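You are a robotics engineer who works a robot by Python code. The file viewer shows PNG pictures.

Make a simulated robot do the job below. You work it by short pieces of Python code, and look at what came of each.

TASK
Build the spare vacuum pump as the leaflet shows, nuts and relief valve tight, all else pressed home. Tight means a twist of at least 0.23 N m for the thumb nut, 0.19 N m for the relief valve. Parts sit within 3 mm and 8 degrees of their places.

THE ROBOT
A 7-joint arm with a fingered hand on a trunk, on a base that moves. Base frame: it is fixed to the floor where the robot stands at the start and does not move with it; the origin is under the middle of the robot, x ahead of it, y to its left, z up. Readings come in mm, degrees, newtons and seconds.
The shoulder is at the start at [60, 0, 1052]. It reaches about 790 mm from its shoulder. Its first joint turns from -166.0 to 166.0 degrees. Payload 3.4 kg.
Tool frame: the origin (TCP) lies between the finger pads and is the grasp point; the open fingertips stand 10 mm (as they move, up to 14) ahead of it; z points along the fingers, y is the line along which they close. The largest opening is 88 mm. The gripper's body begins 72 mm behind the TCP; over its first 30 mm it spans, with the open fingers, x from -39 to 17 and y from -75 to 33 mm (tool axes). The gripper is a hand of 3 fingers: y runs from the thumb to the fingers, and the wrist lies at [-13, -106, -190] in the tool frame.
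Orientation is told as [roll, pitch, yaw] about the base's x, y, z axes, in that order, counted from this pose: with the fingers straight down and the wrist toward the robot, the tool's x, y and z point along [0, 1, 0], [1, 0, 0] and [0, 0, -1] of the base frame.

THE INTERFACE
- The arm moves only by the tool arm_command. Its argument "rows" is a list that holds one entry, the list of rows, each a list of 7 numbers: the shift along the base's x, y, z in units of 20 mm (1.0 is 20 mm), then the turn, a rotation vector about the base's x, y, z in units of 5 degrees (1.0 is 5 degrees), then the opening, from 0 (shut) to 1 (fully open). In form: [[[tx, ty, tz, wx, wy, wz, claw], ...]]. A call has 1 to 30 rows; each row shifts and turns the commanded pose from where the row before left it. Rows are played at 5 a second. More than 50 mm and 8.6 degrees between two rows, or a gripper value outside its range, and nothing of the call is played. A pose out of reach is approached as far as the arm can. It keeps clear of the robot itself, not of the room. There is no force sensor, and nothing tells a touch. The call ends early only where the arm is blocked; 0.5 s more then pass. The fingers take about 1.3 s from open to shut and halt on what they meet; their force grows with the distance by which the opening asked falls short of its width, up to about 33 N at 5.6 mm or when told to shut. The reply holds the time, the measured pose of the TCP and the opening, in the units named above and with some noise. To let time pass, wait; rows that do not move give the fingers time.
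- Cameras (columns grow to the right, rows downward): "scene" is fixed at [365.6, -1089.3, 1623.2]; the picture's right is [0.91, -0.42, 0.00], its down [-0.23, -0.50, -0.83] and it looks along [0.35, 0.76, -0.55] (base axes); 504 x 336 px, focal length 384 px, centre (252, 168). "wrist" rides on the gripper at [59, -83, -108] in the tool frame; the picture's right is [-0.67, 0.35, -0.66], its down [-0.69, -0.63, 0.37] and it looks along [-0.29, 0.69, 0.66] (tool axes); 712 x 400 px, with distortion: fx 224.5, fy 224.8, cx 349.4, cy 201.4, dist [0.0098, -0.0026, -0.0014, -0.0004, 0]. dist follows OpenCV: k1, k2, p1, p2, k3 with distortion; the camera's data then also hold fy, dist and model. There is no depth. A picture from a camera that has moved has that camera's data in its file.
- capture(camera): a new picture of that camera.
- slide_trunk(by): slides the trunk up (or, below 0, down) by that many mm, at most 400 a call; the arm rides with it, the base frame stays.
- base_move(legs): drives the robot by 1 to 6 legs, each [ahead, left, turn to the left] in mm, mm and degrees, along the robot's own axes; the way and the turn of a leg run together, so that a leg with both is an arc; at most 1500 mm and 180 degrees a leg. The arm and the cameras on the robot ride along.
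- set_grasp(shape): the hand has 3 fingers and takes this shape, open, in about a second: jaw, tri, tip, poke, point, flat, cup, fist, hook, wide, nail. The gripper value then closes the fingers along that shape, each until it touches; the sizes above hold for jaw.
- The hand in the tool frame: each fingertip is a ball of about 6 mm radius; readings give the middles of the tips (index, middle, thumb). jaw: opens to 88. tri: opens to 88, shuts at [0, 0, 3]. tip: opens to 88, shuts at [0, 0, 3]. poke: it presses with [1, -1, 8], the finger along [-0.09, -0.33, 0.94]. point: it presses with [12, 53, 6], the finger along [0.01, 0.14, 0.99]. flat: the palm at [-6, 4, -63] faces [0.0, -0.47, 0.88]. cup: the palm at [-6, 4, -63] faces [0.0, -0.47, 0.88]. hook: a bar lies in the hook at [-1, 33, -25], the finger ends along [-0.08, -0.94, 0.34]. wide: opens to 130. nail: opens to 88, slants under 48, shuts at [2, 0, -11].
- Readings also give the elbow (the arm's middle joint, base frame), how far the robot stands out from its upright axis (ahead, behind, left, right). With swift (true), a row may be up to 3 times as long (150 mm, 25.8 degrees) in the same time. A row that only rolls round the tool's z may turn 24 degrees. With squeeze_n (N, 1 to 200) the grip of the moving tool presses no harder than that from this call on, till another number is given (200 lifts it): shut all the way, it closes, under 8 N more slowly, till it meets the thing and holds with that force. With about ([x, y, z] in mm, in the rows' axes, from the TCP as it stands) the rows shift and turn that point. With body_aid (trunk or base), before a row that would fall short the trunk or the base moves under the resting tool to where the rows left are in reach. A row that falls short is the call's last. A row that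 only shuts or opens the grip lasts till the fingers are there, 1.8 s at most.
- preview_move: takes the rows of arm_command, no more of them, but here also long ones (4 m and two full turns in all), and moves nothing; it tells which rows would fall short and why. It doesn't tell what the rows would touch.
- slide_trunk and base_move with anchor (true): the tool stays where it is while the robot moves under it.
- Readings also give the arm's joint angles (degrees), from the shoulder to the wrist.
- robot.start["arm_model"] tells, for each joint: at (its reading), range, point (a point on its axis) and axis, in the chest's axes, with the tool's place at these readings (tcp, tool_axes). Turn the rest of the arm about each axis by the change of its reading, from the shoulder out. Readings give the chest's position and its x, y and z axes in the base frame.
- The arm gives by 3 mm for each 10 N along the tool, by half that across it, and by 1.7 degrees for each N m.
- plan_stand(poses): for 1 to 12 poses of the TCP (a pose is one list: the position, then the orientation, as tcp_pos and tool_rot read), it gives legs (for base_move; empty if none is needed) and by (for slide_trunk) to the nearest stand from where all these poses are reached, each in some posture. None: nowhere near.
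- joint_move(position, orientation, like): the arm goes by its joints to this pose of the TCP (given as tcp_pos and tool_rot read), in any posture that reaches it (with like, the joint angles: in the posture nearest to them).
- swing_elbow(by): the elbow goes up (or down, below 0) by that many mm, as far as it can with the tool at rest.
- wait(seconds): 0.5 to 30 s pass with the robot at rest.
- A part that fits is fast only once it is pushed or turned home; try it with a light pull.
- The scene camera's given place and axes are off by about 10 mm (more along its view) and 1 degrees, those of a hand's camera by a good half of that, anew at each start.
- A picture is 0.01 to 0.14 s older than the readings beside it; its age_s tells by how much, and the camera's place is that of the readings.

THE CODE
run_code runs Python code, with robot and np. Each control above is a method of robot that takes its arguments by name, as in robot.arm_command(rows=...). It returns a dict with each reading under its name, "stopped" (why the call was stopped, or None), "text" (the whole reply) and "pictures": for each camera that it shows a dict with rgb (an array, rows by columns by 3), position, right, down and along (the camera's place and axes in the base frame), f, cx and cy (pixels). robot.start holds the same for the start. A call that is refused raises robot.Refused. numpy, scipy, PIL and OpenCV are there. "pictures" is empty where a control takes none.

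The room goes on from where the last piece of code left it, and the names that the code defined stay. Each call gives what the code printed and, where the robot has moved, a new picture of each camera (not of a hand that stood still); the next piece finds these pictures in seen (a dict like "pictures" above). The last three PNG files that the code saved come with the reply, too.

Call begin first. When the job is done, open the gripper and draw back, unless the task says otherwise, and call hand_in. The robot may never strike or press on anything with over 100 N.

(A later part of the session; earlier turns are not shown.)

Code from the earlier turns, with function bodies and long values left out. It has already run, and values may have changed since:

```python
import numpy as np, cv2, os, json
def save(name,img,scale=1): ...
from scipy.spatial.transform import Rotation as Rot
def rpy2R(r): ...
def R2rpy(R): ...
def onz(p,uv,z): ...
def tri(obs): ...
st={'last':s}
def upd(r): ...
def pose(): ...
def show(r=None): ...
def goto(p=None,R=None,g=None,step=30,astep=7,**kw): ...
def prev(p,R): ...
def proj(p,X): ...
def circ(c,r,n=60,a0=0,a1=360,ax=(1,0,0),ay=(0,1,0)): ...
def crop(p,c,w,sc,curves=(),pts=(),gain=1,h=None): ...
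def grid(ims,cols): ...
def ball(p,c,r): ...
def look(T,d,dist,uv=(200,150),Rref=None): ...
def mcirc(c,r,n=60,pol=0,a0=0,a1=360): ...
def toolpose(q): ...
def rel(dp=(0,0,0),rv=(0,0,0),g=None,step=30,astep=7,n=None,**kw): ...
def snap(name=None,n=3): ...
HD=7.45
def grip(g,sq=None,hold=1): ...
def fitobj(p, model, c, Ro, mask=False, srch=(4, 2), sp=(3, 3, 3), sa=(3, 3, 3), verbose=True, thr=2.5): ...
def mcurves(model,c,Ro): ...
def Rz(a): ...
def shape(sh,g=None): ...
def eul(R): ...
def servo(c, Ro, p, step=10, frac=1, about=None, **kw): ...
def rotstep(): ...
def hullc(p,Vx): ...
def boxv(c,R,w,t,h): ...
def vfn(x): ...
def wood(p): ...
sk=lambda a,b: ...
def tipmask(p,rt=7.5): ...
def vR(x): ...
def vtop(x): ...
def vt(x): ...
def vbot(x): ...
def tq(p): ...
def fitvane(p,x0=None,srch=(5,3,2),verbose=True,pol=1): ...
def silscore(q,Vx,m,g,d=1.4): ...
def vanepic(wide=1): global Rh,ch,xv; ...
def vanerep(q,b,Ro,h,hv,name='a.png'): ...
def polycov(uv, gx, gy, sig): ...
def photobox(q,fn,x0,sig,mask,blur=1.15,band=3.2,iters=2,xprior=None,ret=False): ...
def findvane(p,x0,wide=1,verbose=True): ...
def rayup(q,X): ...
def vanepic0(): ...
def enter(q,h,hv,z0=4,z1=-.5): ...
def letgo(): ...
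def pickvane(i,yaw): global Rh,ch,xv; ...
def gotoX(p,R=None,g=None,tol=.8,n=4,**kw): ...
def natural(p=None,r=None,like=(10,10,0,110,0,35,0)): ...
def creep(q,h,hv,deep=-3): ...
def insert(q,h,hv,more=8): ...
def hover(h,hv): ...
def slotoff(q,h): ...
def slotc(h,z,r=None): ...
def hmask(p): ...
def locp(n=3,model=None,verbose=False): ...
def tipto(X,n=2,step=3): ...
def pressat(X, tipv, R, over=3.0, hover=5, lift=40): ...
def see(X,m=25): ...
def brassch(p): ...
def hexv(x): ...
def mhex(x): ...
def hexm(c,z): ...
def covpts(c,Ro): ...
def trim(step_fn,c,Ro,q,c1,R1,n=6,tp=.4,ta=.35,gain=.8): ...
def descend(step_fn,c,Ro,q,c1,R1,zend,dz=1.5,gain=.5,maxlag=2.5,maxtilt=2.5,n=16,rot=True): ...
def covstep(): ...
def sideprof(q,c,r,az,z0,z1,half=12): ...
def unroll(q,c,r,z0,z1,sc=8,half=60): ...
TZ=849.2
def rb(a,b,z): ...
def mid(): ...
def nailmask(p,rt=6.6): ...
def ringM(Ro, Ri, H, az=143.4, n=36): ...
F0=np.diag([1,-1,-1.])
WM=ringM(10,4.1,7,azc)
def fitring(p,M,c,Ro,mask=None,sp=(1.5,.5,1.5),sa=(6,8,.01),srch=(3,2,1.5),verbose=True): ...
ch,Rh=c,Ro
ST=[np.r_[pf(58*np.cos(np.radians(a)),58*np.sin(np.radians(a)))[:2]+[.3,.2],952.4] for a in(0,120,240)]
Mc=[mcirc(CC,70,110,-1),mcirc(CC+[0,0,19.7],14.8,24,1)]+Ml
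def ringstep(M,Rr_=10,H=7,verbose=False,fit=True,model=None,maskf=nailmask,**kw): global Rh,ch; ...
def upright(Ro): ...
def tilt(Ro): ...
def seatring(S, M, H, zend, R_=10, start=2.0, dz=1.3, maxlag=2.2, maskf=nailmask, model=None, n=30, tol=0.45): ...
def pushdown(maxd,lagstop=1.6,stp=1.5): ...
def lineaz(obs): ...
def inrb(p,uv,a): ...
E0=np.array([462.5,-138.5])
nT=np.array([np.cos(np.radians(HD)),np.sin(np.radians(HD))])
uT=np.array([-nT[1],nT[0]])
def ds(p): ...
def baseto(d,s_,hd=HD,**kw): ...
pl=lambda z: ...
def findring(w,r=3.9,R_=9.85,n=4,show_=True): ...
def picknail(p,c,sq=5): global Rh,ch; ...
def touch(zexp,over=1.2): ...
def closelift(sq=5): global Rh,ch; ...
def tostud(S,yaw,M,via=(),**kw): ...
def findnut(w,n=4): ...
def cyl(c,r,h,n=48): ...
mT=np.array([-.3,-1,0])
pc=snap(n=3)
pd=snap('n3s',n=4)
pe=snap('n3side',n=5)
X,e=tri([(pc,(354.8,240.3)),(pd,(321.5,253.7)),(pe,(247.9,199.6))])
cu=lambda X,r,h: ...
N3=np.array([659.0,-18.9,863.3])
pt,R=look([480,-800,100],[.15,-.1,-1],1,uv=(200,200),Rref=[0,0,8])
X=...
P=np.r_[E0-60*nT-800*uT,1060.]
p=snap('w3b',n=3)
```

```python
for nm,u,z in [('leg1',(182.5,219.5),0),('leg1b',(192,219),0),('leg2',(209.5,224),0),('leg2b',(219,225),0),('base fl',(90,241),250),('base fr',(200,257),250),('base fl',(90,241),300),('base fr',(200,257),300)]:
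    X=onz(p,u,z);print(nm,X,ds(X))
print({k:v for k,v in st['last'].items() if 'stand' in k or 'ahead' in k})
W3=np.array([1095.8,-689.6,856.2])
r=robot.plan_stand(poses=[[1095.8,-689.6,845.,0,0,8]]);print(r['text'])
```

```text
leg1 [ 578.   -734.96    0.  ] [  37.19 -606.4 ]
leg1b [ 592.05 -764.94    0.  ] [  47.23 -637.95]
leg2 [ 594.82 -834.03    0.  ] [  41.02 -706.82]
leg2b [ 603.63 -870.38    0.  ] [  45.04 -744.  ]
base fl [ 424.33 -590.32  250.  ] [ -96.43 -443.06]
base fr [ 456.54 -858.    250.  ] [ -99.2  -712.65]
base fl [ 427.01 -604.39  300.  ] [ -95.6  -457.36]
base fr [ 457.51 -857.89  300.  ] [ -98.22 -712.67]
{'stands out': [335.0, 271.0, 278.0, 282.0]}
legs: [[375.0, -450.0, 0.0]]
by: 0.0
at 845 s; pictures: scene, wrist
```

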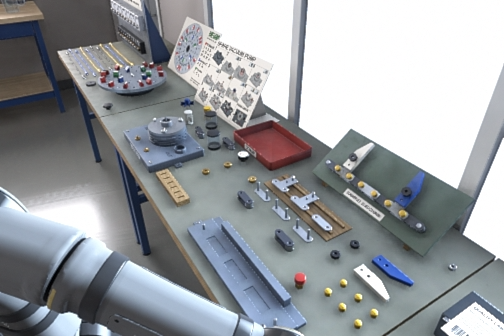

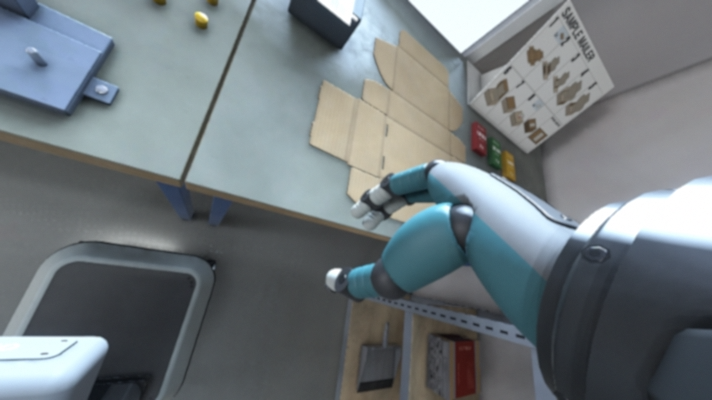

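```python
natural([640,-700,1080],[0,0,8])
r=upd(robot.slide_trunk(by=-65));print(r['chest position'])
baseto(-290,-640)
baseto(-222,-640)
shape('point')
print(st['last']['fingertips'])
show()
for d_,t_ in [(505,0),(520,0),(505,-5),(520,-5)]:
    R=Rz(HD)@rpy2R([0,t_,0]);print(d_,t_,prev(np.r_[E0+d_*nT-641*uT,868.],R)[:150])
print(prev(np.r_[E0+500*nT-629*uT,844.],Rz(HD)@rpy2R([0,0,0]))[:150])
```

```text
t 847.3 tcp [640.2, -699.7, 1079.2] rot [-0.2, 0.2, 8.0] w 43.4 j [5.0, -10.5, -0.6, 127.0, 8.1, 27.1, -12.4] stop None
[198.4, -741.3, 1050.9]
base [254.8, -812.5, 7.5] d,s [-293.34 -641.38] t 849.8 stop None chest 1049.7
base [323.2, -798.1, 7.6] d,s [-223.65 -635.97] t 850.9 stop None chest 1050.4
[[11.6, 57.4, -2.1], [-7.5, -7.1, -42.4], [19.9, 33.3, -21.2]]
t 852.5 tcp [764.7, -756.3, 1015.5] rot [-0.2, 0.2, 8.5] w 0.0 j [7.2, -10.7, 1.4, 127.1, 9.1, 27.2, -13.3] stop None
505 0 every row is in reach
fingertips at the last pose, as now bent (base frame): [[1101.0, -689.0, 870.0], [1040.0, -717.0, 911.0], [1076.0, -684.0, 888.0
520 0 every row is in reach
fingertips at the last pose, as now bent (base frame): [[1116.0, -687.0, 870.0], [1055.0, -716.0, 911.0], [1091.0, -683.0, 888.0
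505 -5 every row is in reach
fingertips at the last pose, as now bent (base frame): [[1101.0, -689.0, 875.0], [1037.0, -718.0, 910.0], [1074.0, -685.0, 890.0
520 -5 every row is in reach
fingertips at the last pose, as now bent (base frame): [[1115.0, -687.0, 875.0], [1051.0, -716.0, 910.0], [1089.0, -683.0, 890.0
every row is in reach
fingertips at the last pose, as now bent (base frame): [[1095.0, -678.0, 845.0], [1034.0, -707.0, 886.0], [1070.0, -674.0, 863.0
at 852 s; pictures: scene, wrist
```

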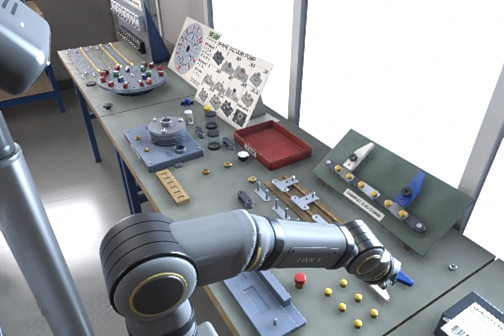

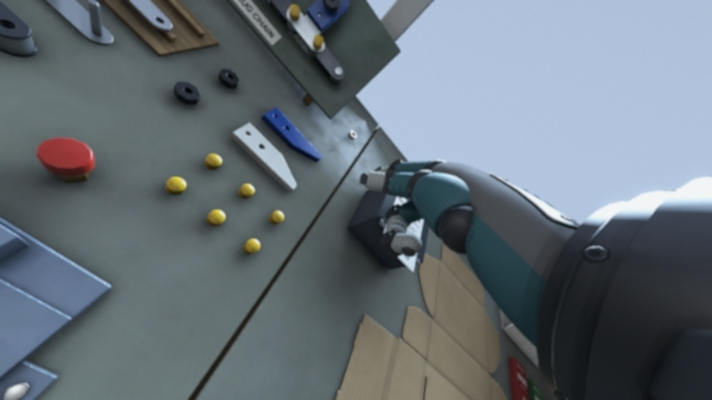

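```python
for d_,t_ in [(530,0),(540,0),(556,0),(556,-4),(556,-8)]:
    R=Rz(HD)@rpy2R([0,t_,0]);print(d_,t_,prev(np.r_[E0+d_*nT-629*uT,844.],R)[:130].split('\n')[0])
R=Rz(HD)@rpy2R([0,0,0])
show(goto(np.r_[E0+470*nT-641*uT,980.],R,step=30))
show(gotoX(np.r_[E0+490*nT-641*uT,900.],R,step=20));print(st['last']['fingertips'])
p=snap('w3c',n=4);save('a.png',crop(p,W3,120,6,[circ(W3,10)],gain=1.2),1)
```

```text
530 0 would fall short: row 9 (row 9: the arm is stretched; short by 14.0 mm and 0.0 degrees; no clear posture reaches the last pose fro
540 0 would fall short: row 10 (row 10: the arm is stretched; short by 25.0 mm and 0.0 degrees; no clear posture reaches the last pose f
556 0 would fall short: row 9, 10 (row 9: the arm is stretched; short by 5.0 mm and 0.0 degrees; no clear posture reaches the last pose 
556 -4 would fall short: row 10 (row 10: the arm is stretched; short by 30.0 mm and 0.0 degrees; no clear posture reaches the last pose f
556 -8 would fall short: row 10 (row 10: the arm is stretched; short by 17.0 mm and 0.0 degrees; no clear posture reaches the last pose f
t 855.3 tcp [1010.1, -714.2, 979.6] rot [0.1, 0.2, 7.4] w 80.7 j [1.9, 47.7, 0.2, 54.2, 1.4, 41.2, -2.3] stop None
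t 858.7 tcp [1031.9, -710.2, 899.9] rot [-0.2, 0.0, 7.5] w 80.7 j [1.6, 59.4, 0.0, 48.7, 1.2, 34.9, -2.2] stop None
[[11.2, 53.4, -0.2], [-8.2, -5.7, -48.5], [14.9, 26.0, -22.8]]
at 859 s; pictures: scene, wrist, a.png
```

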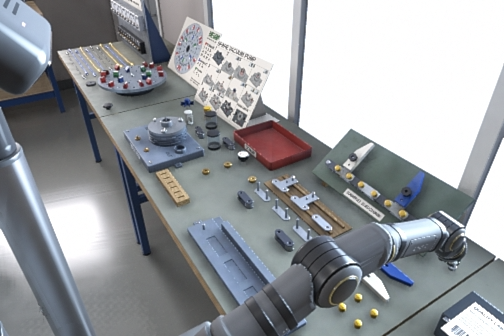

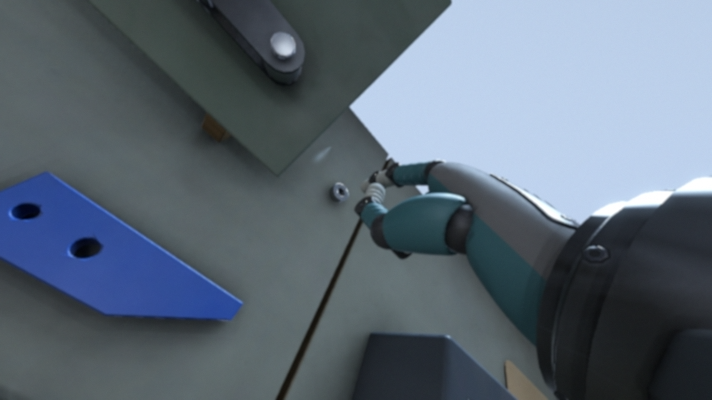

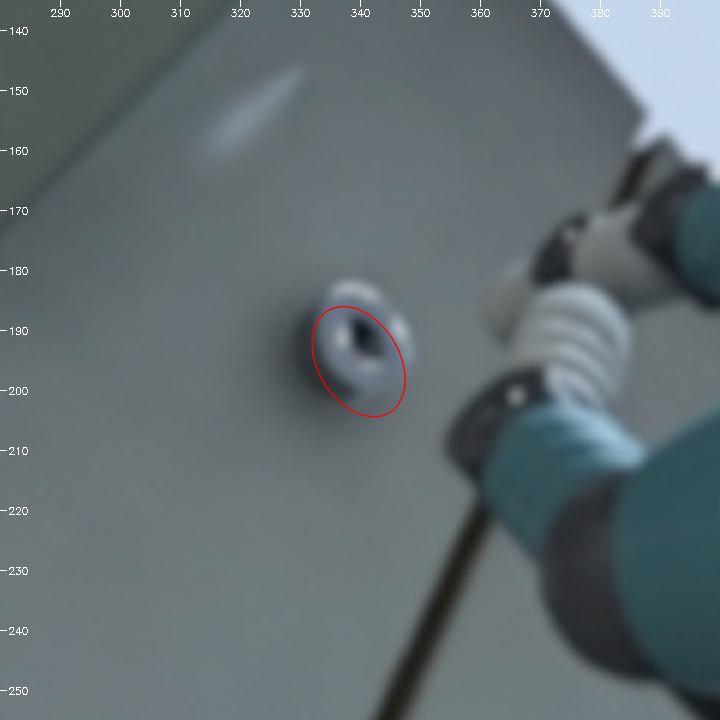

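```python
W3=onz(p,(340.4,191.2),856.2);print(W3,ds(W3))
R=Rz(HD)@rpy2R([0,-3,0]);tip=np.array(st['last']['fingertips'][0])
t=W3+[0,0,5+12]-R@tip;print(t,prev(t-[0,0,16],R)[:100])
show(gotoX(t,R,step=10));print(st['last']['fingertips'])
p2=snap('w3d',n=4);P,Rr=toolpose(p2);tw=P+Rr@np.array(p2['tips'][0]);print(tw)
save('a.png',crop(p2,W3,90,8,[circ(W3,10),circ(W3,4),ball(p2,tw,6),np.array([tw,[tw[0],tw[1],856.2]])],gain=1.2),1)
```

```text
[1100.04 -687.3   856.2 ] [ 561.   -626.83]
[1048.62 -705.32  870.21] every row is in reach
fingertips at the last pose, as now bent (base frame): [[1100.0, -688.0, 856.0
t 860.1 tcp [1048.5, -705.6, 869.8] rot [0.1, -3.1, 7.4] w 80.7 j [1.5, 65.4, 0.3, 44.7, 1.4, 29.9, -2.2] stop None
[[11.2, 53.4, -0.2], [-8.2, -5.7, -48.5], [14.9, 26.0, -22.8]]
[1099.99 -687.47  872.68]
at 860 s; pictures: scene, wrist, a.png
```

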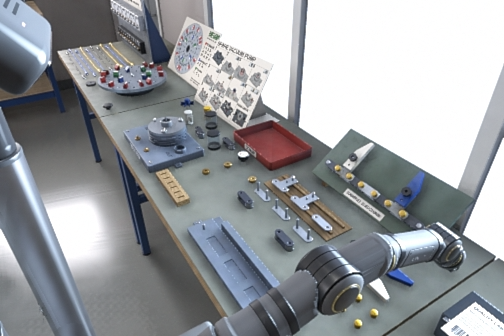

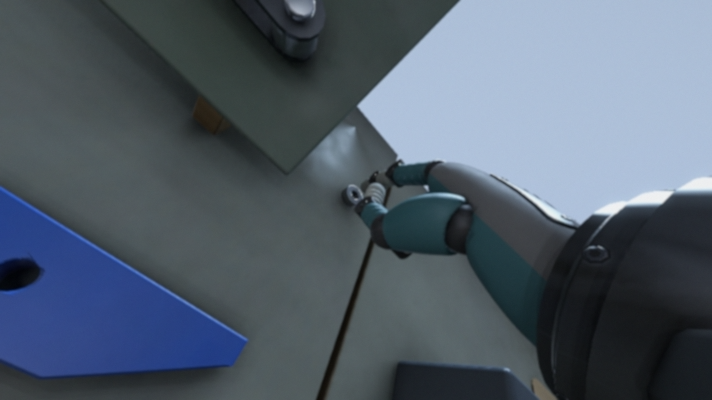

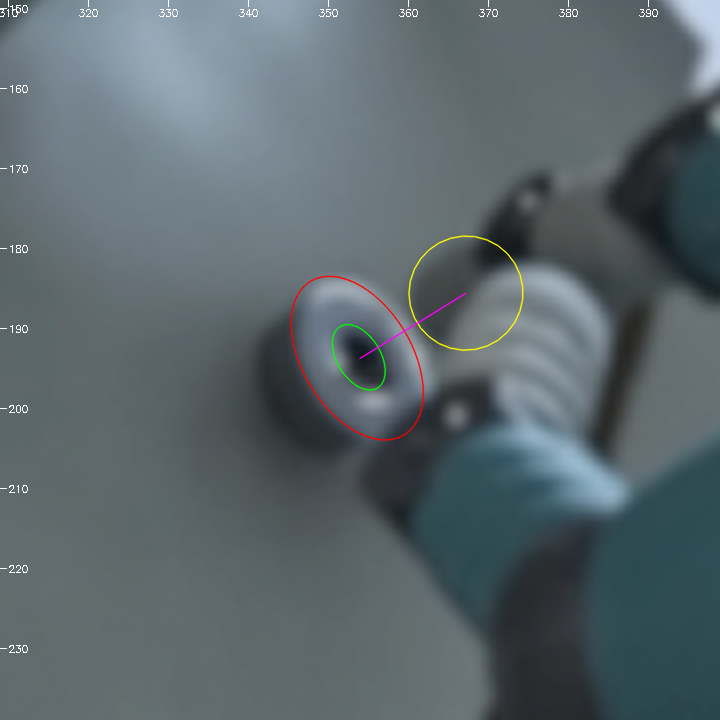

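```python
z=pose()[0][2]
r=rel([0,0,-13.3],step=2);r=rel();print(r['tcp_pos'],'lag %.1f'%(r['tcp_pos'][2]-z+13.3),r['fingertips'])
pa=snap(n=2)
r=rel(np.r_[-20*nT,0],step=3);r=rel();print(r['tcp_pos'],r['fingertips'])
pb=snap(n=2)
save('a.png',grid([crop(q,(362,190),70,8,gain=1.3) for q in (pa,pb)],2),1)
```

```text
[1049.6, -705.6, 857.9] lag 1.4 [[12.0, 54.2, 0.7], [-8.2, -5.7, -48.5], [14.9, 26.0, -22.8]]
[1030.0, -709.0, 858.6] [[10.7, 52.5, 0.5], [-8.2, -5.7, -48.5], [14.9, 26.0, -22.8]]
at 865 s; pictures: scene, wrist, a.png
```

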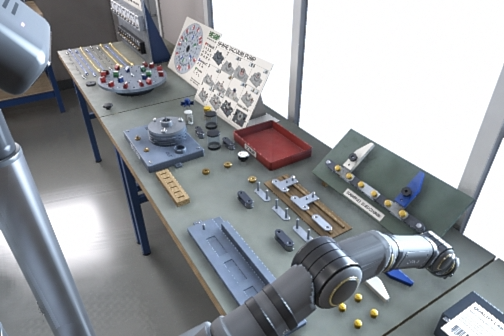

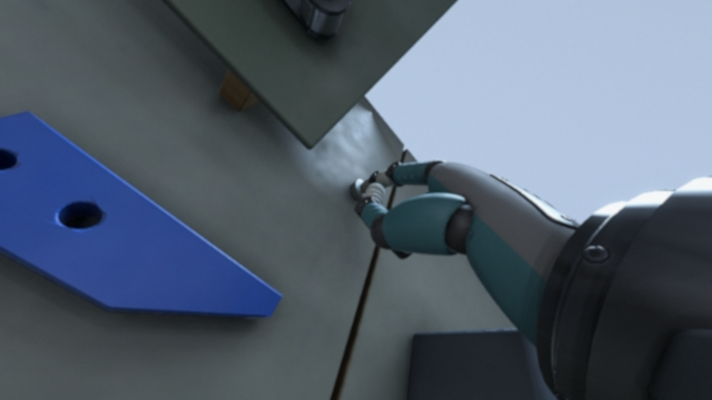

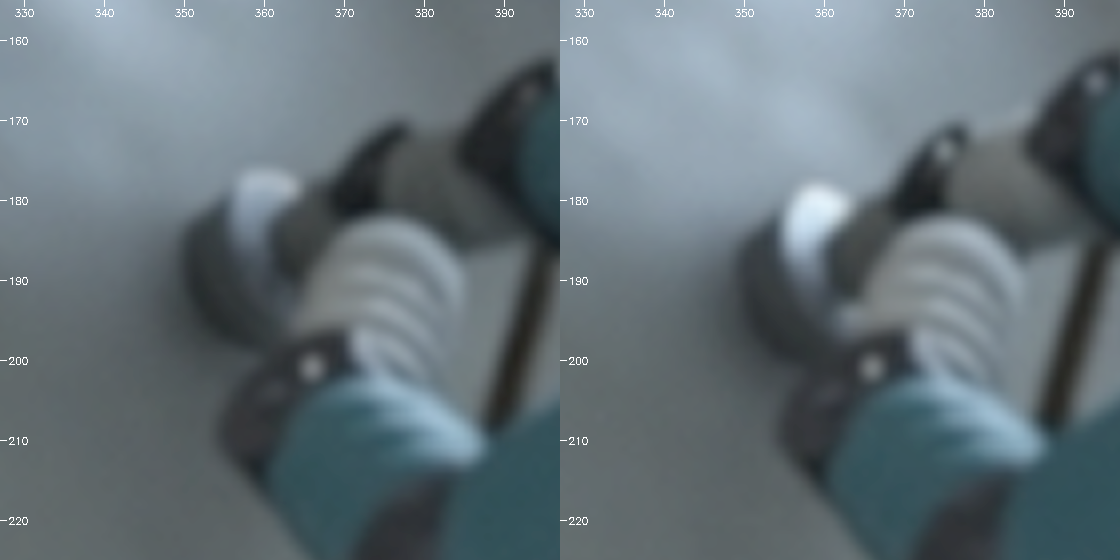

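```python
r=rel(np.r_[-45*nT,-.5],step=3);r=rel();print(r['tcp_pos'],r['fingertips'])
pb=snap(n=2)
rel([0,0,10],step=4);show(rel([0,0,50],step=20))
shape('nail',.36)
R=Rz(HD)@rpy2R([0,0,0]);mN=np.array([1.4,-.6,-11.3])
w=W3+np.r_[-65*nT,0]
t=w-R@mN;t[2]=885
show(gotoX(t,R,step=20))
p,c,M=findring(w);print(c,ds(c))
save('a.png',grid([crop(pb,(362,190),70,8,gain=1.3),crop(p,c,70,8,mcurves(M,c,np.eye(3)),gain=1.3)],2),1)
```

```text
[985.4, -713.7, 858.8] [[10.7, 52.5, 0.5], [-8.2, -5.7, -48.5], [14.9, 26.0, -22.8]]
t 871.1 tcp [985.1, -716.4, 917.5] rot [0.0, -3.2, 7.4] w 80.7 j [2.3, 42.2, 0.9, 76.6, 1.5, 21.0, -2.9] stop None
grip 29.1 [[1.8, 18.5, -11.8], [-8.3, -2.5, -40.5], [0.9, -19.9, -12.1]] [985.2, -716.4, 917.3]
t 878.1 tcp [1033.8, -696.4, 886.6] rot [0.2, 0.0, 7.4] w 31.4 j [0.0, 62.2, -0.6, 46.3, 0.9, 34.6, -0.5] stop None
  obj d [-0.75  0.4   0.   -0.    0.   -0.  ] n 23 inl 11 med 0.51
[1034.84 -695.33  856.2 ] [ 495.3  -626.34]
at 878 s; pictures: scene, wrist, a.png
```

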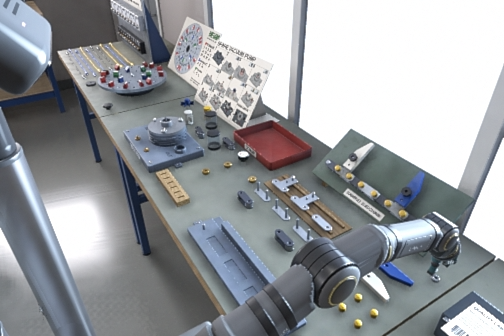

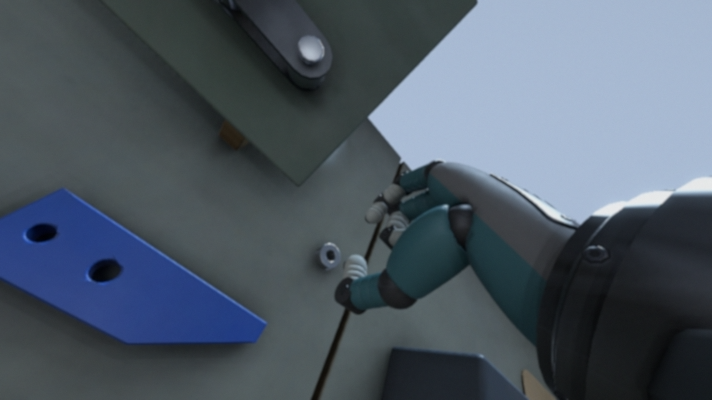

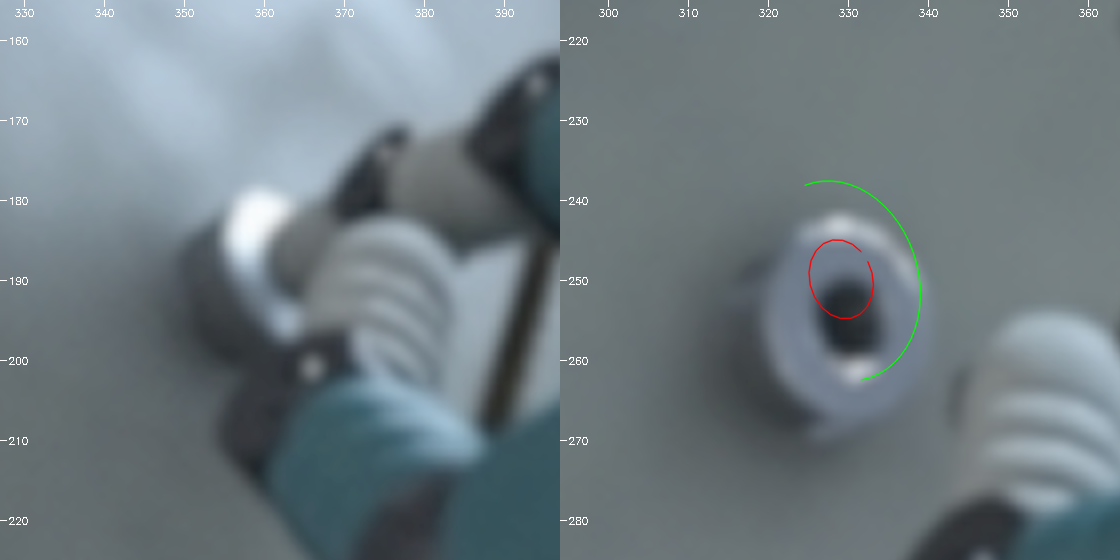

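```python
w=onz(p,(330,254.8),856.2);print(w)
p,c,M=findring(w);print(c,ds(c))
t=c-R@mN;t[2]=858
show(gotoX(t,R,step=8))
p2,c2,M=findring(c);P,Rr=toolpose(p2);print(c2,Rr.T@(c2-P),st['last']['fingertips'])
save('a.png',grid([crop(p,c,70,8,mcurves(M,c,np.eye(3)),gain=1.3),crop(p2,c2,70,8,mcurves(M,c2,np.eye(3)),gain=1.3)],2),1)
```

```text
[1032.31 -698.32  856.2 ]
  obj d [ 0.52 -0.12  0.   -0.   -0.    0.  ] n 50 inl 46 med 0.27
[1032.82 -698.44  856.2 ] [ 492.91 -629.16]
t 881.3 tcp [1033.1, -699.3, 857.3] rot [0.0, 0.1, 7.3] w 31.4 j [0.3, 64.3, -0.4, 47.8, 1.0, 31.0, -0.8] stop None
  obj d [ 0.36  0.09  0.   -0.   -0.   -0.  ] n 45 inl 36 med 0.22
[1033.19 -698.35  856.2 ] [0.88 0.05 0.84] [[1.1, 22.0, -10.5], [-8.8, -3.6, -38.7], [0.5, -21.6, -11.5]]
at 881 s; pictures: scene, wrist, a.png
```

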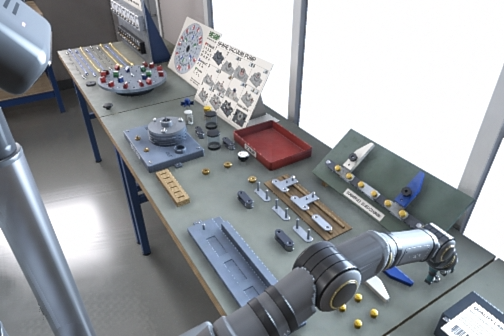

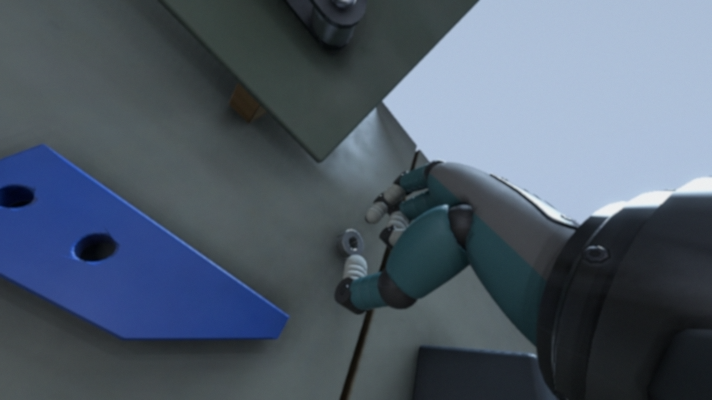

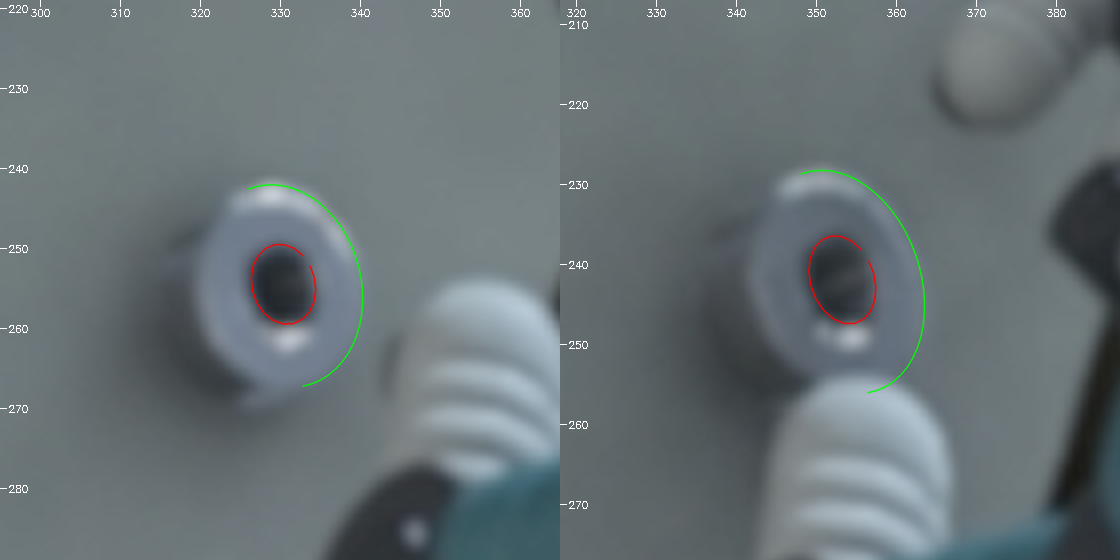

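```python
lag=touch(845.6)
if lag<.5:
    r=rel([0,0,-1]);r=rel();print(r['tcp_pos'])
closelift()
```

```text
touch [1033.0, -697.6, 845.4] lag 1.0
grip 15.3 [[2.0, 12.1, -10.0], [-7.0, -2.9, -44.2], [1.5, -14.9, -12.8]] [1033.6, -698.9, 844.1]
[[2.0, 12.1, -10.0], [-7.1, -2.8, -48.4], [1.5, -14.9, -12.8]] 14.7
  obj d [ 0.15  0.16  0.    2.49  5.94 -0.  ] n 58 inl 46 med 0.25
  ring [  1.15  -0.54 -12.1 ] tilt [ 2.49  5.94 -0.  ]
at 888 s; pictures: scene, wrist, a.png
```

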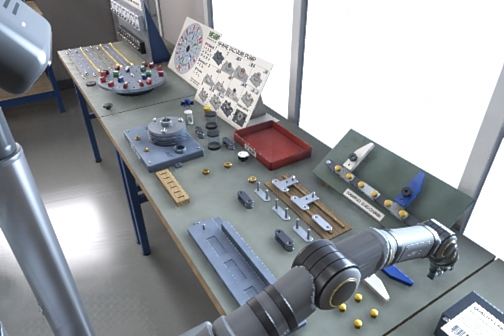

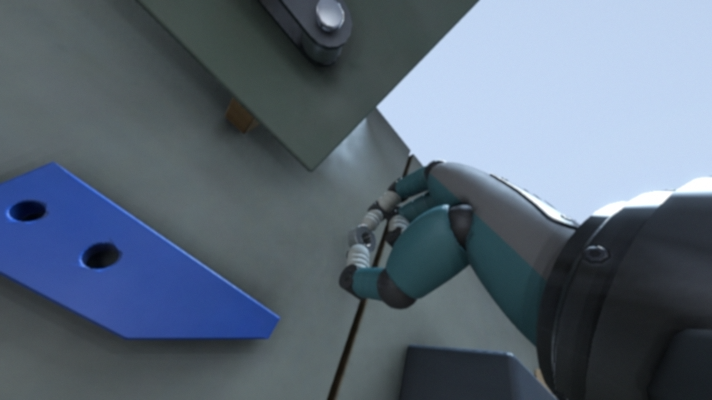

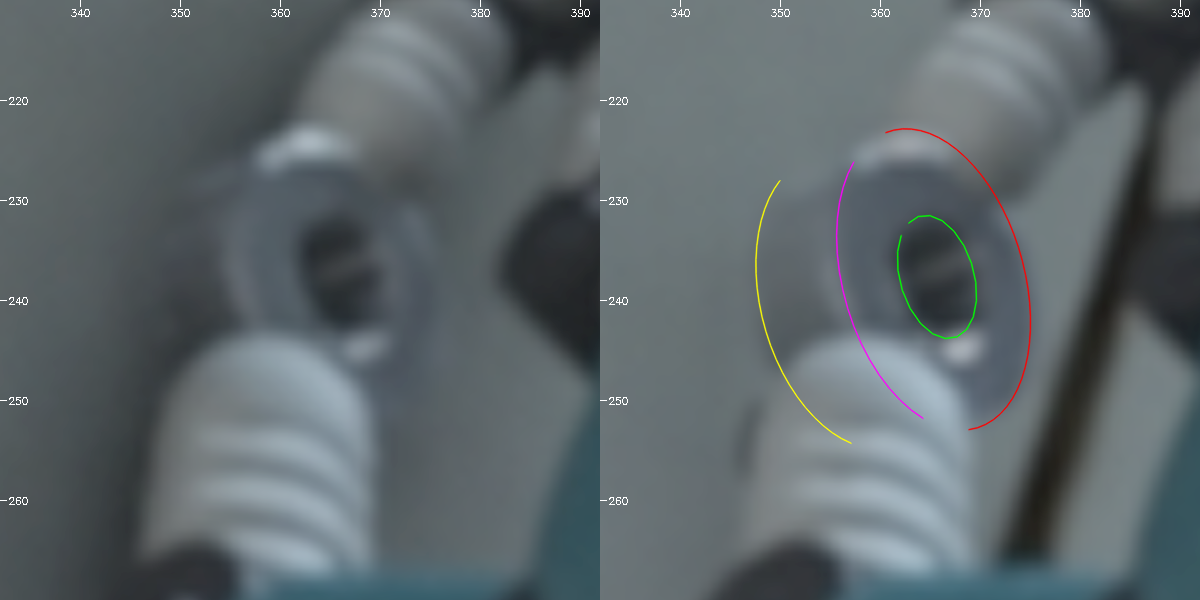

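```python
show(rel([-20,0,80],step=15))
show(goto(np.r_[E0+200*nT-630*uT,1040.],step=25))
print(st['last']['fingertips'])
baseto(-311,-636)
baseto(-311,347)
show();p=snap(n=3);print(st['last']['fingertips'])
c_,R_=fitring(p,WM,ch,F0,sp=(1.5,.5,.7))
save('a.png',crop(tq(p),(362,240),60,10,mcurves(WM,c_,R_),gain=1.3),1)
```

```text
t 889.2 tcp [1014.7, -698.3, 949.7] rot [0.0, 0.1, 7.3] w 14.7 j [-0.2, 50.6, -0.6, 55.1, 0.8, 37.4, -0.3] stop None
t 892.9 tcp [740.9, -735.8, 1038.4] rot [0.0, -0.2, 7.9] w 14.6 j [0.7, -17.6, 0.0, 128.9, 1.2, 31.6, -1.9] stop None
[[2.0, 12.1, -10.0], [-7.1, -2.8, -48.4], [1.5, -14.9, -12.8]]
base [240.4, -808.5, 7.5] d,s [-307.1  -635.55] t 894.3 stop None chest 1049.6
base [117.0, 164.5, 7.0] d,s [-303.3   345.24] t 899.3 stop None chest 1051.4
t 899.3 tcp [528.7, 225.2, 1039.2] rot [0.0, -0.2, 7.4] w 14.6 j [0.7, -17.6, 0.0, 128.9, 1.2, 31.6, -1.8] stop None
[[2.0, 12.1, -10.0], [-7.1, -2.8, -48.4], [1.5, -14.9, -12.8]]
  obj d [-0.05  0.22  0.27  6.06 -2.14 -0.  ] n 66 inl 49 med 0.27
  ring [  1.1   -0.32 -11.83] tilt [ 6.06 -2.14 -0.  ]
at 899 s; pictures: scene, wrist, a.png
```

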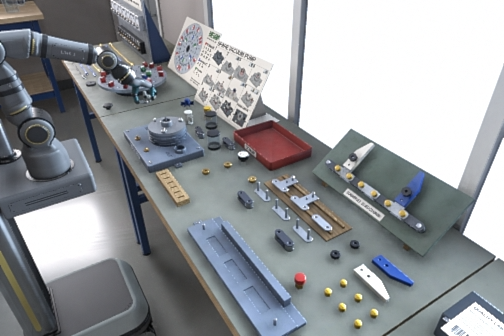

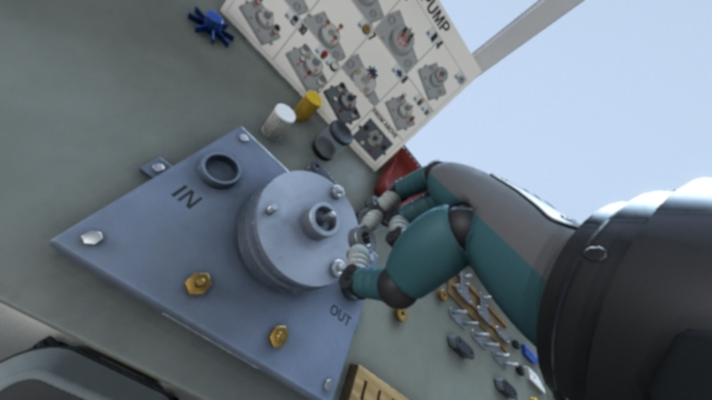

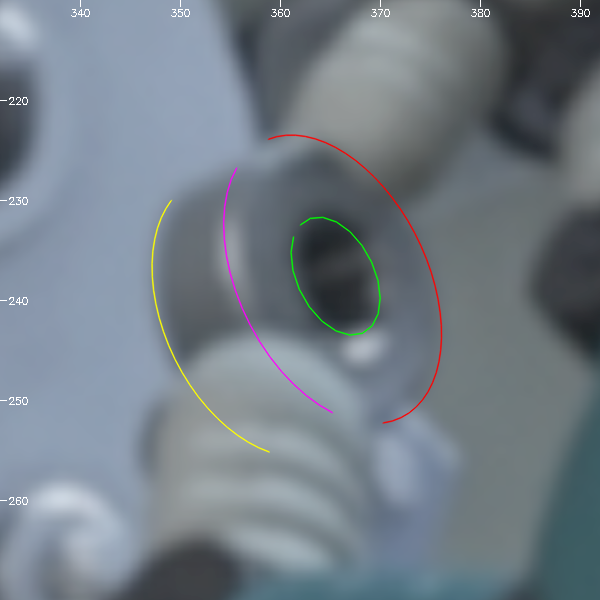

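```python
ch=np.array([1.1,-.4,-12.]);Rh=Rot.from_rotvec([3.5,1,0],degrees=True).as_matrix()@F0
q=locp(model=Mc,verbose=True)
S=ST[1];print(S)
q,c1,R1=tostud(S,37,WM,sa=(2,2,.01))
```

```text
loc [ 0.06 -0.31 -0.24 -0.03  0.03  0.03] n 233 inl 195 med 0.26
[556.03 278.25 952.4 ]
t 903.3 tcp [558.6, 277.8, 963.2] rot [-1.0, -3.5, 36.9] w 14.3 j [-20.2, 0.1, -21.2, 128.0, 52.3, 24.1, -74.6] stop None
  obj d [ 0.23 -0.33  0.77 -2.03  2.76  0.  ] n 65 inl 36 med 0.45
  ring [  1.33  -0.73 -11.23] tilt [ 1.47  3.75 -0.1 ]
  loc [-0.44  0.46 -0.38  0.03  0.07  0.03] n 147 inl 130 med 0.19
[-0.06  0.69 21.32] 3.4700073883277285 [[2.5, 10.8, -11.0], [-7.1, -2.8, -48.4], [1.7, -15.3, -11.1]]
at 903 s; pictures: scene, wrist, a.png
```

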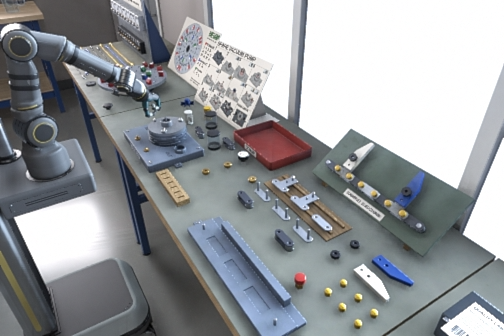

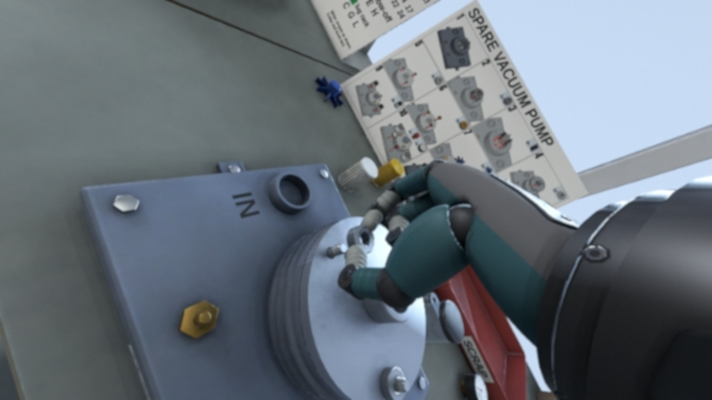

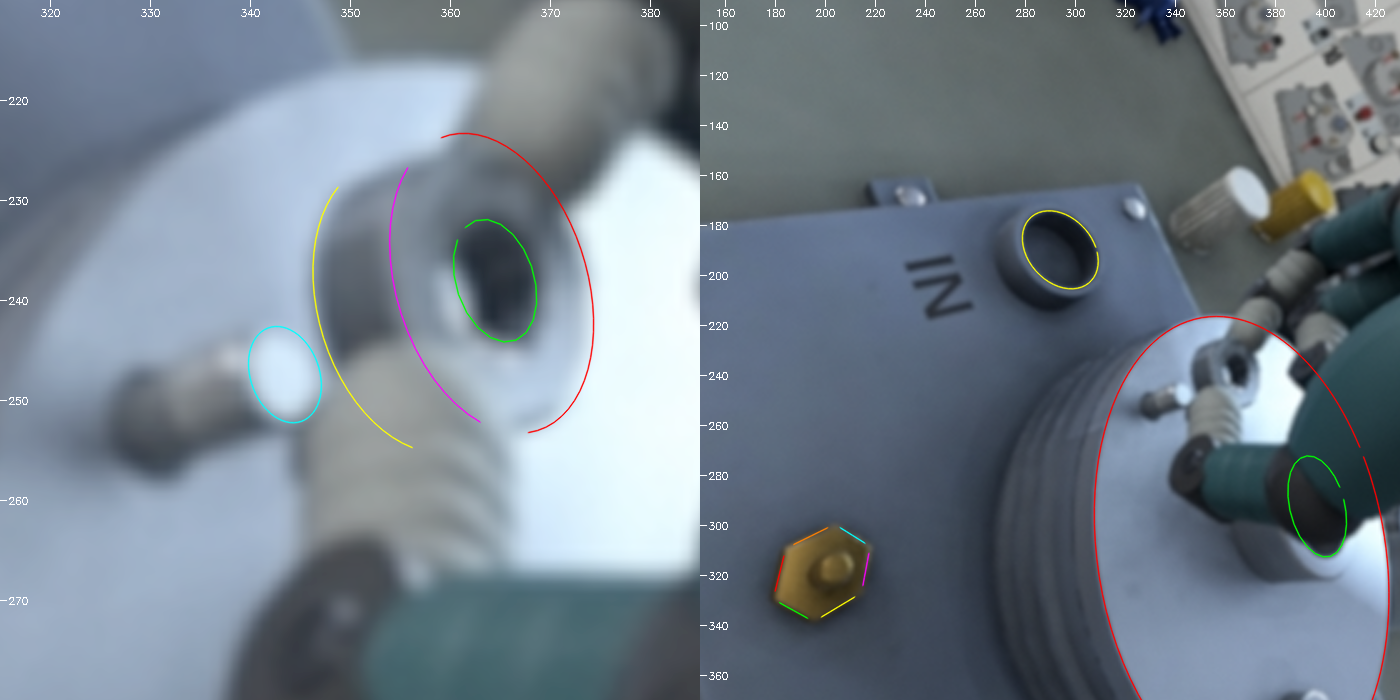

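```python
Rh=Rot.from_rotvec([1,2,0],degrees=True).as_matrix()@F0
q,c1,R1=ringstep(WM,verbose=True,sp=(.7,.3,.4),sa=(1,1,.01))
servo(S+[0,0,16],upright(R1),q);rel()
q,c1,R1=ringstep(WM,verbose=True,sp=(.7,.3,.4),sa=(1,1,.01));print(c1-S,tilt(R1))
ok,q,c1,R1=seatring(S,WM,7,953);print(ok,c1-S);show()
save('a.png',crop(q,(355,243),70,10,mcurves(WM,c1,R1)+[circ(S,3.5)],gain=1.3),1)
```

```text
obj d [-0.14  0.08  0.19  0.06  0.94  0.  ] n 66 inl 39 med 0.41
  ring [  1.19  -0.65 -11.04] tilt [ 1.06  2.94 -0.01]
  loc [-0.45  0.46 -0.37  0.03  0.07  0.03] n 147 inl 131 med 0.2
  obj d [-0.58  0.07 -0.04  0.13 -0.01 -0.  ] n 63 inl 52 med 0.24
  ring [  0.62  -0.58 -11.08] tilt [ 1.19  2.93 -0.  ]
  loc [ 0.7  -0.78 -0.43 -0.02  0.04  0.02] n 147 inl 121 med 0.17
[ 0.42 -0.07 15.92] 0.12752171933180065
  e -0.66 0.23 up 3.49 lag 0.0
  e 0.42 -0.06 up 2.10 lag 0.0
  e -0.30 -0.58 up 1.14 lag 0.3
  e 0.53 0.07 up 0.50 lag 0.0
  e -0.21 0.05 up 0.44 lag 0.0
  e -0.23 -0.05 up 0.31 lag 1.2
  e 0.42 0.19 up -0.77 lag 1.2
  e -0.19 -0.09 up -1.99 lag 1.1
  e -0.62 0.21 up -4.23 lag 0.0
  e -0.65 -0.45 up -6.54 lag 0.3
True [-0.64 -0.44  0.46]
t 910.3 tcp [556.1, 277.1, 941.7] rot [-2.9, -1.1, 37.0] w 14.3 j [-20.3, 2.8, -20.0, 128.6, 51.8, 21.0, -75.0] stop None
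at 910 s; pictures: scene, wrist, a.png
```

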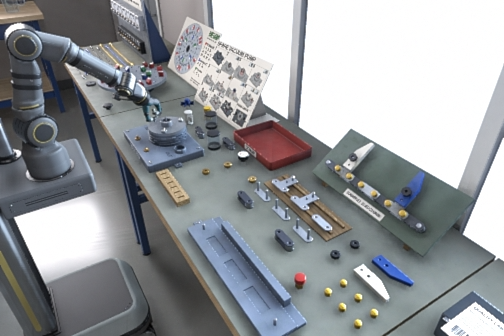

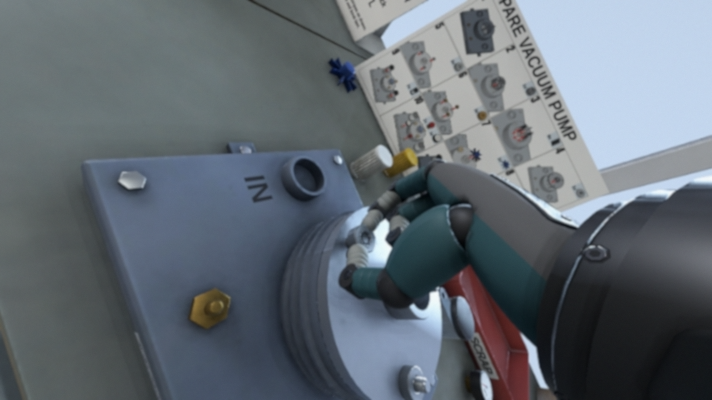

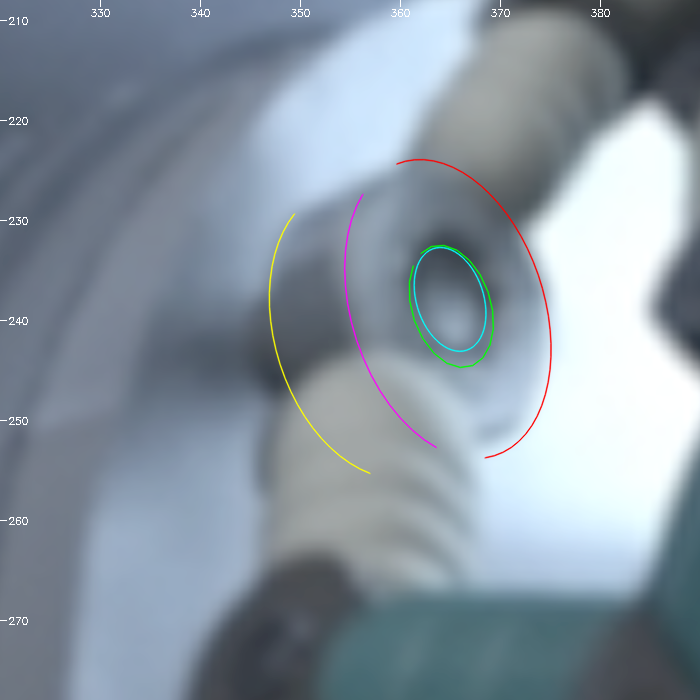

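```python
touch(933.6,2)
p0=snap(n=2)
grip(.36);show(rel([0,0,12],step=4));show(rel([0,0,50],step=20))
q=locp(model=Mc)
cu=sum([[circ([s[0],s[1],944.1],10),circ(s,3.5)] for s in ST],[])
save('a.png',grid([crop(p0,(355,243),70,8,gain=1.3),crop(q,ST[1],70,8,cu,gain=1.3)],2),1)
```

```text
touch [558.0, 277.6, 933.2] lag 1.6
grip 31.1 [[1.3, 18.8, -12.6], [-7.5, -2.8, -43.9], [0.7, -20.5, -10.8]] [558.0, 277.5, 932.7]
t 915.3 tcp [558.5, 277.5, 943.8] rot [-3.1, -1.1, 37.0] w 32.3 j [-20.2, 2.5, -19.9, 128.4, 50.9, 21.2, -74.1] stop None
t 916.5 tcp [559.3, 277.5, 993.6] rot [-3.0, -1.1, 36.9] w 32.3 j [-20.5, -3.3, -19.4, 124.2, 32.4, 27.3, -55.0] stop None
at 917 s; pictures: scene, wrist, a.png
```

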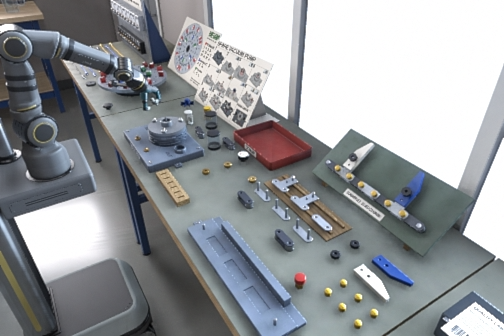

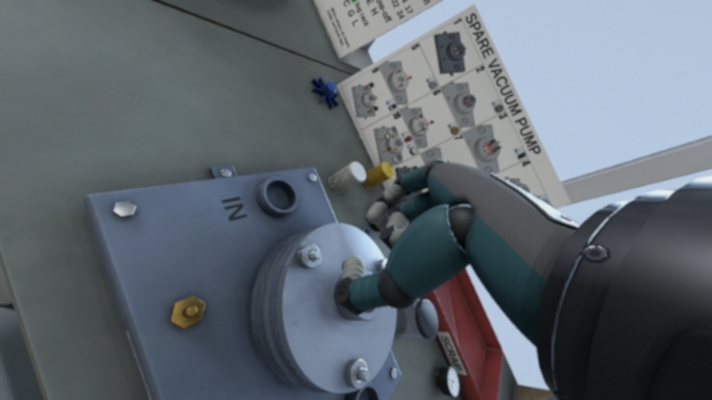

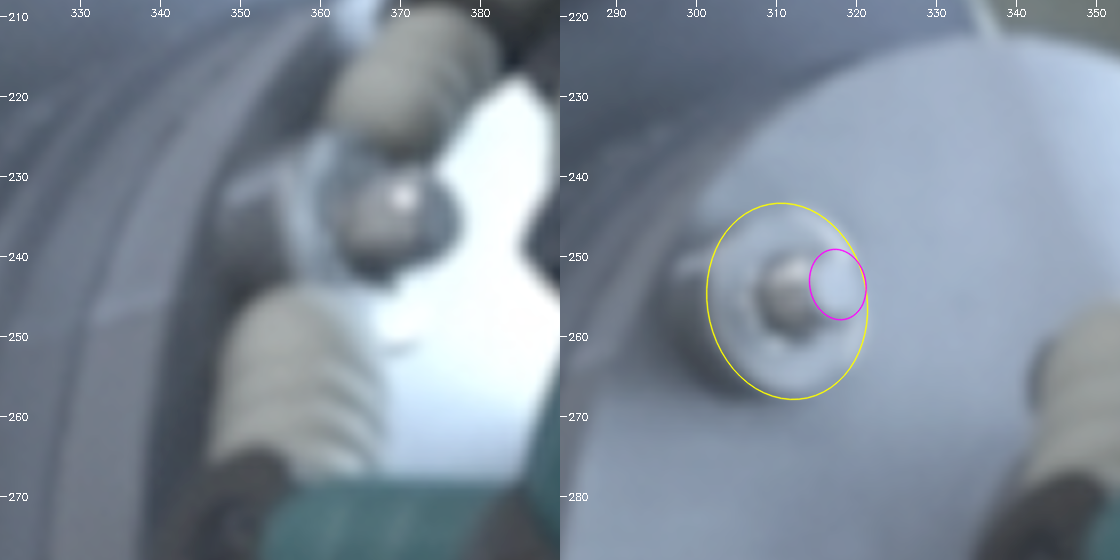

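```python
show(goto([560,230,1030],[0,0,15],step=25))
shape('tri',.45)
natural([640,20,1000],[0,0,10])
NZ=863.3
def findnut(w,n=4,verbose=True):
    p=snap(n=n);m=hmask(p);w=np.array([w[0],w[1],NZ])
    b=brassch(p)['rgb'][...,0].astype(np.float32)
    # seed: dark hole inside the brass top
    uv=proj(p,w);g=cv2.GaussianBlur(p['rgb'].astype(np.float32).mean(-1),(0,0),1.6);x0,y0=int(uv[0]),int(uv[1]);s=g[y0-7:y0+8,x0-7:x0+8];j=np.unravel_index(s.argmin(),s.shape)
    w=onz(p,(x0-7+j[1],y0-7+j[0]),NZ)
    v=p['position']-w;a=np.degrees(np.arctan2(v[1],v[0]))
    M=[mcirc([0,0,0],13.3,40,0,a+80,a+280),mcirc([0,0,0],13.0,24,0,a-65,a+65),mcirc([0,0,0],3.7,16,1)]
    c,_=fitobj(p,M,w,np.eye(3),mask=m,srch=(2.5,1.5),sp=(2,2,.01),sa=(.01,.01,.01),thr=1.5,verbose=verbose)
    return p,c,M
R=rpy2R([0,0,10]);t=N3-R@mT;t[2]=900
show(gotoX(t,R,step=25))
p,c,M=findnut(N3);print(c)
t=c-R@mT;t[2]=874;show(gotoX(t,R,step=10))
p2,c2,M2=findnut(c);print(c2)
save('a.png',grid([crop(p,c,70,8,mcurves(M,c,np.eye(3)),gain=1.3),crop(p2,c2,70,8,mcurves(M2,c2,np.eye(3)),gain=1.3)],2),1)
```

```text
t 917.9 tcp [557.3, 229.3, 1031.3] rot [0.0, 0.0, 15.3] w 32.3 j [-11.6, -10.0, -13.4, 123.2, 8.0, 30.4, -16.2] stop None
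grip 39.2 [[7.2, 26.3, 2.8], [-7.2, 25.0, 3.5], [0.2, -25.4, 2.4]] [557.3, 229.1, 1031.2]
t 922.6 tcp [639.7, 19.3, 999.3] rot [0.1, -0.2, 9.9] w 39.6 j [50.0, 18.5, 19.7, 97.2, 24.9, 37.0, -52.2] stop None
t 925.3 tcp [660.2, -18.6, 900.5] rot [0.1, 0.0, 9.9] w 39.6 j [52.4, 35.6, 20.6, 92.7, 26.4, 27.3, -62.2] stop None
  obj d [ 0.52 -0.02  0.   -0.   -0.    0.  ] n 66 inl 29 med 0.54
[659.93 -20.38 863.3 ]
t 928.7 tcp [661.6, -19.2, 875.3] rot [-0.4, 0.1, 10.0] w 39.6 j [52.7, 39.0, 21.2, 92.7, 26.5, 24.1, -64.3] stop None
  obj d [ 0.79 -0.29  0.   -0.   -0.    0.  ] n 63 inl 43 med 0.31
[660.33 -19.6  863.3 ]
at 929 s; pictures: scene, wrist, a.png
```

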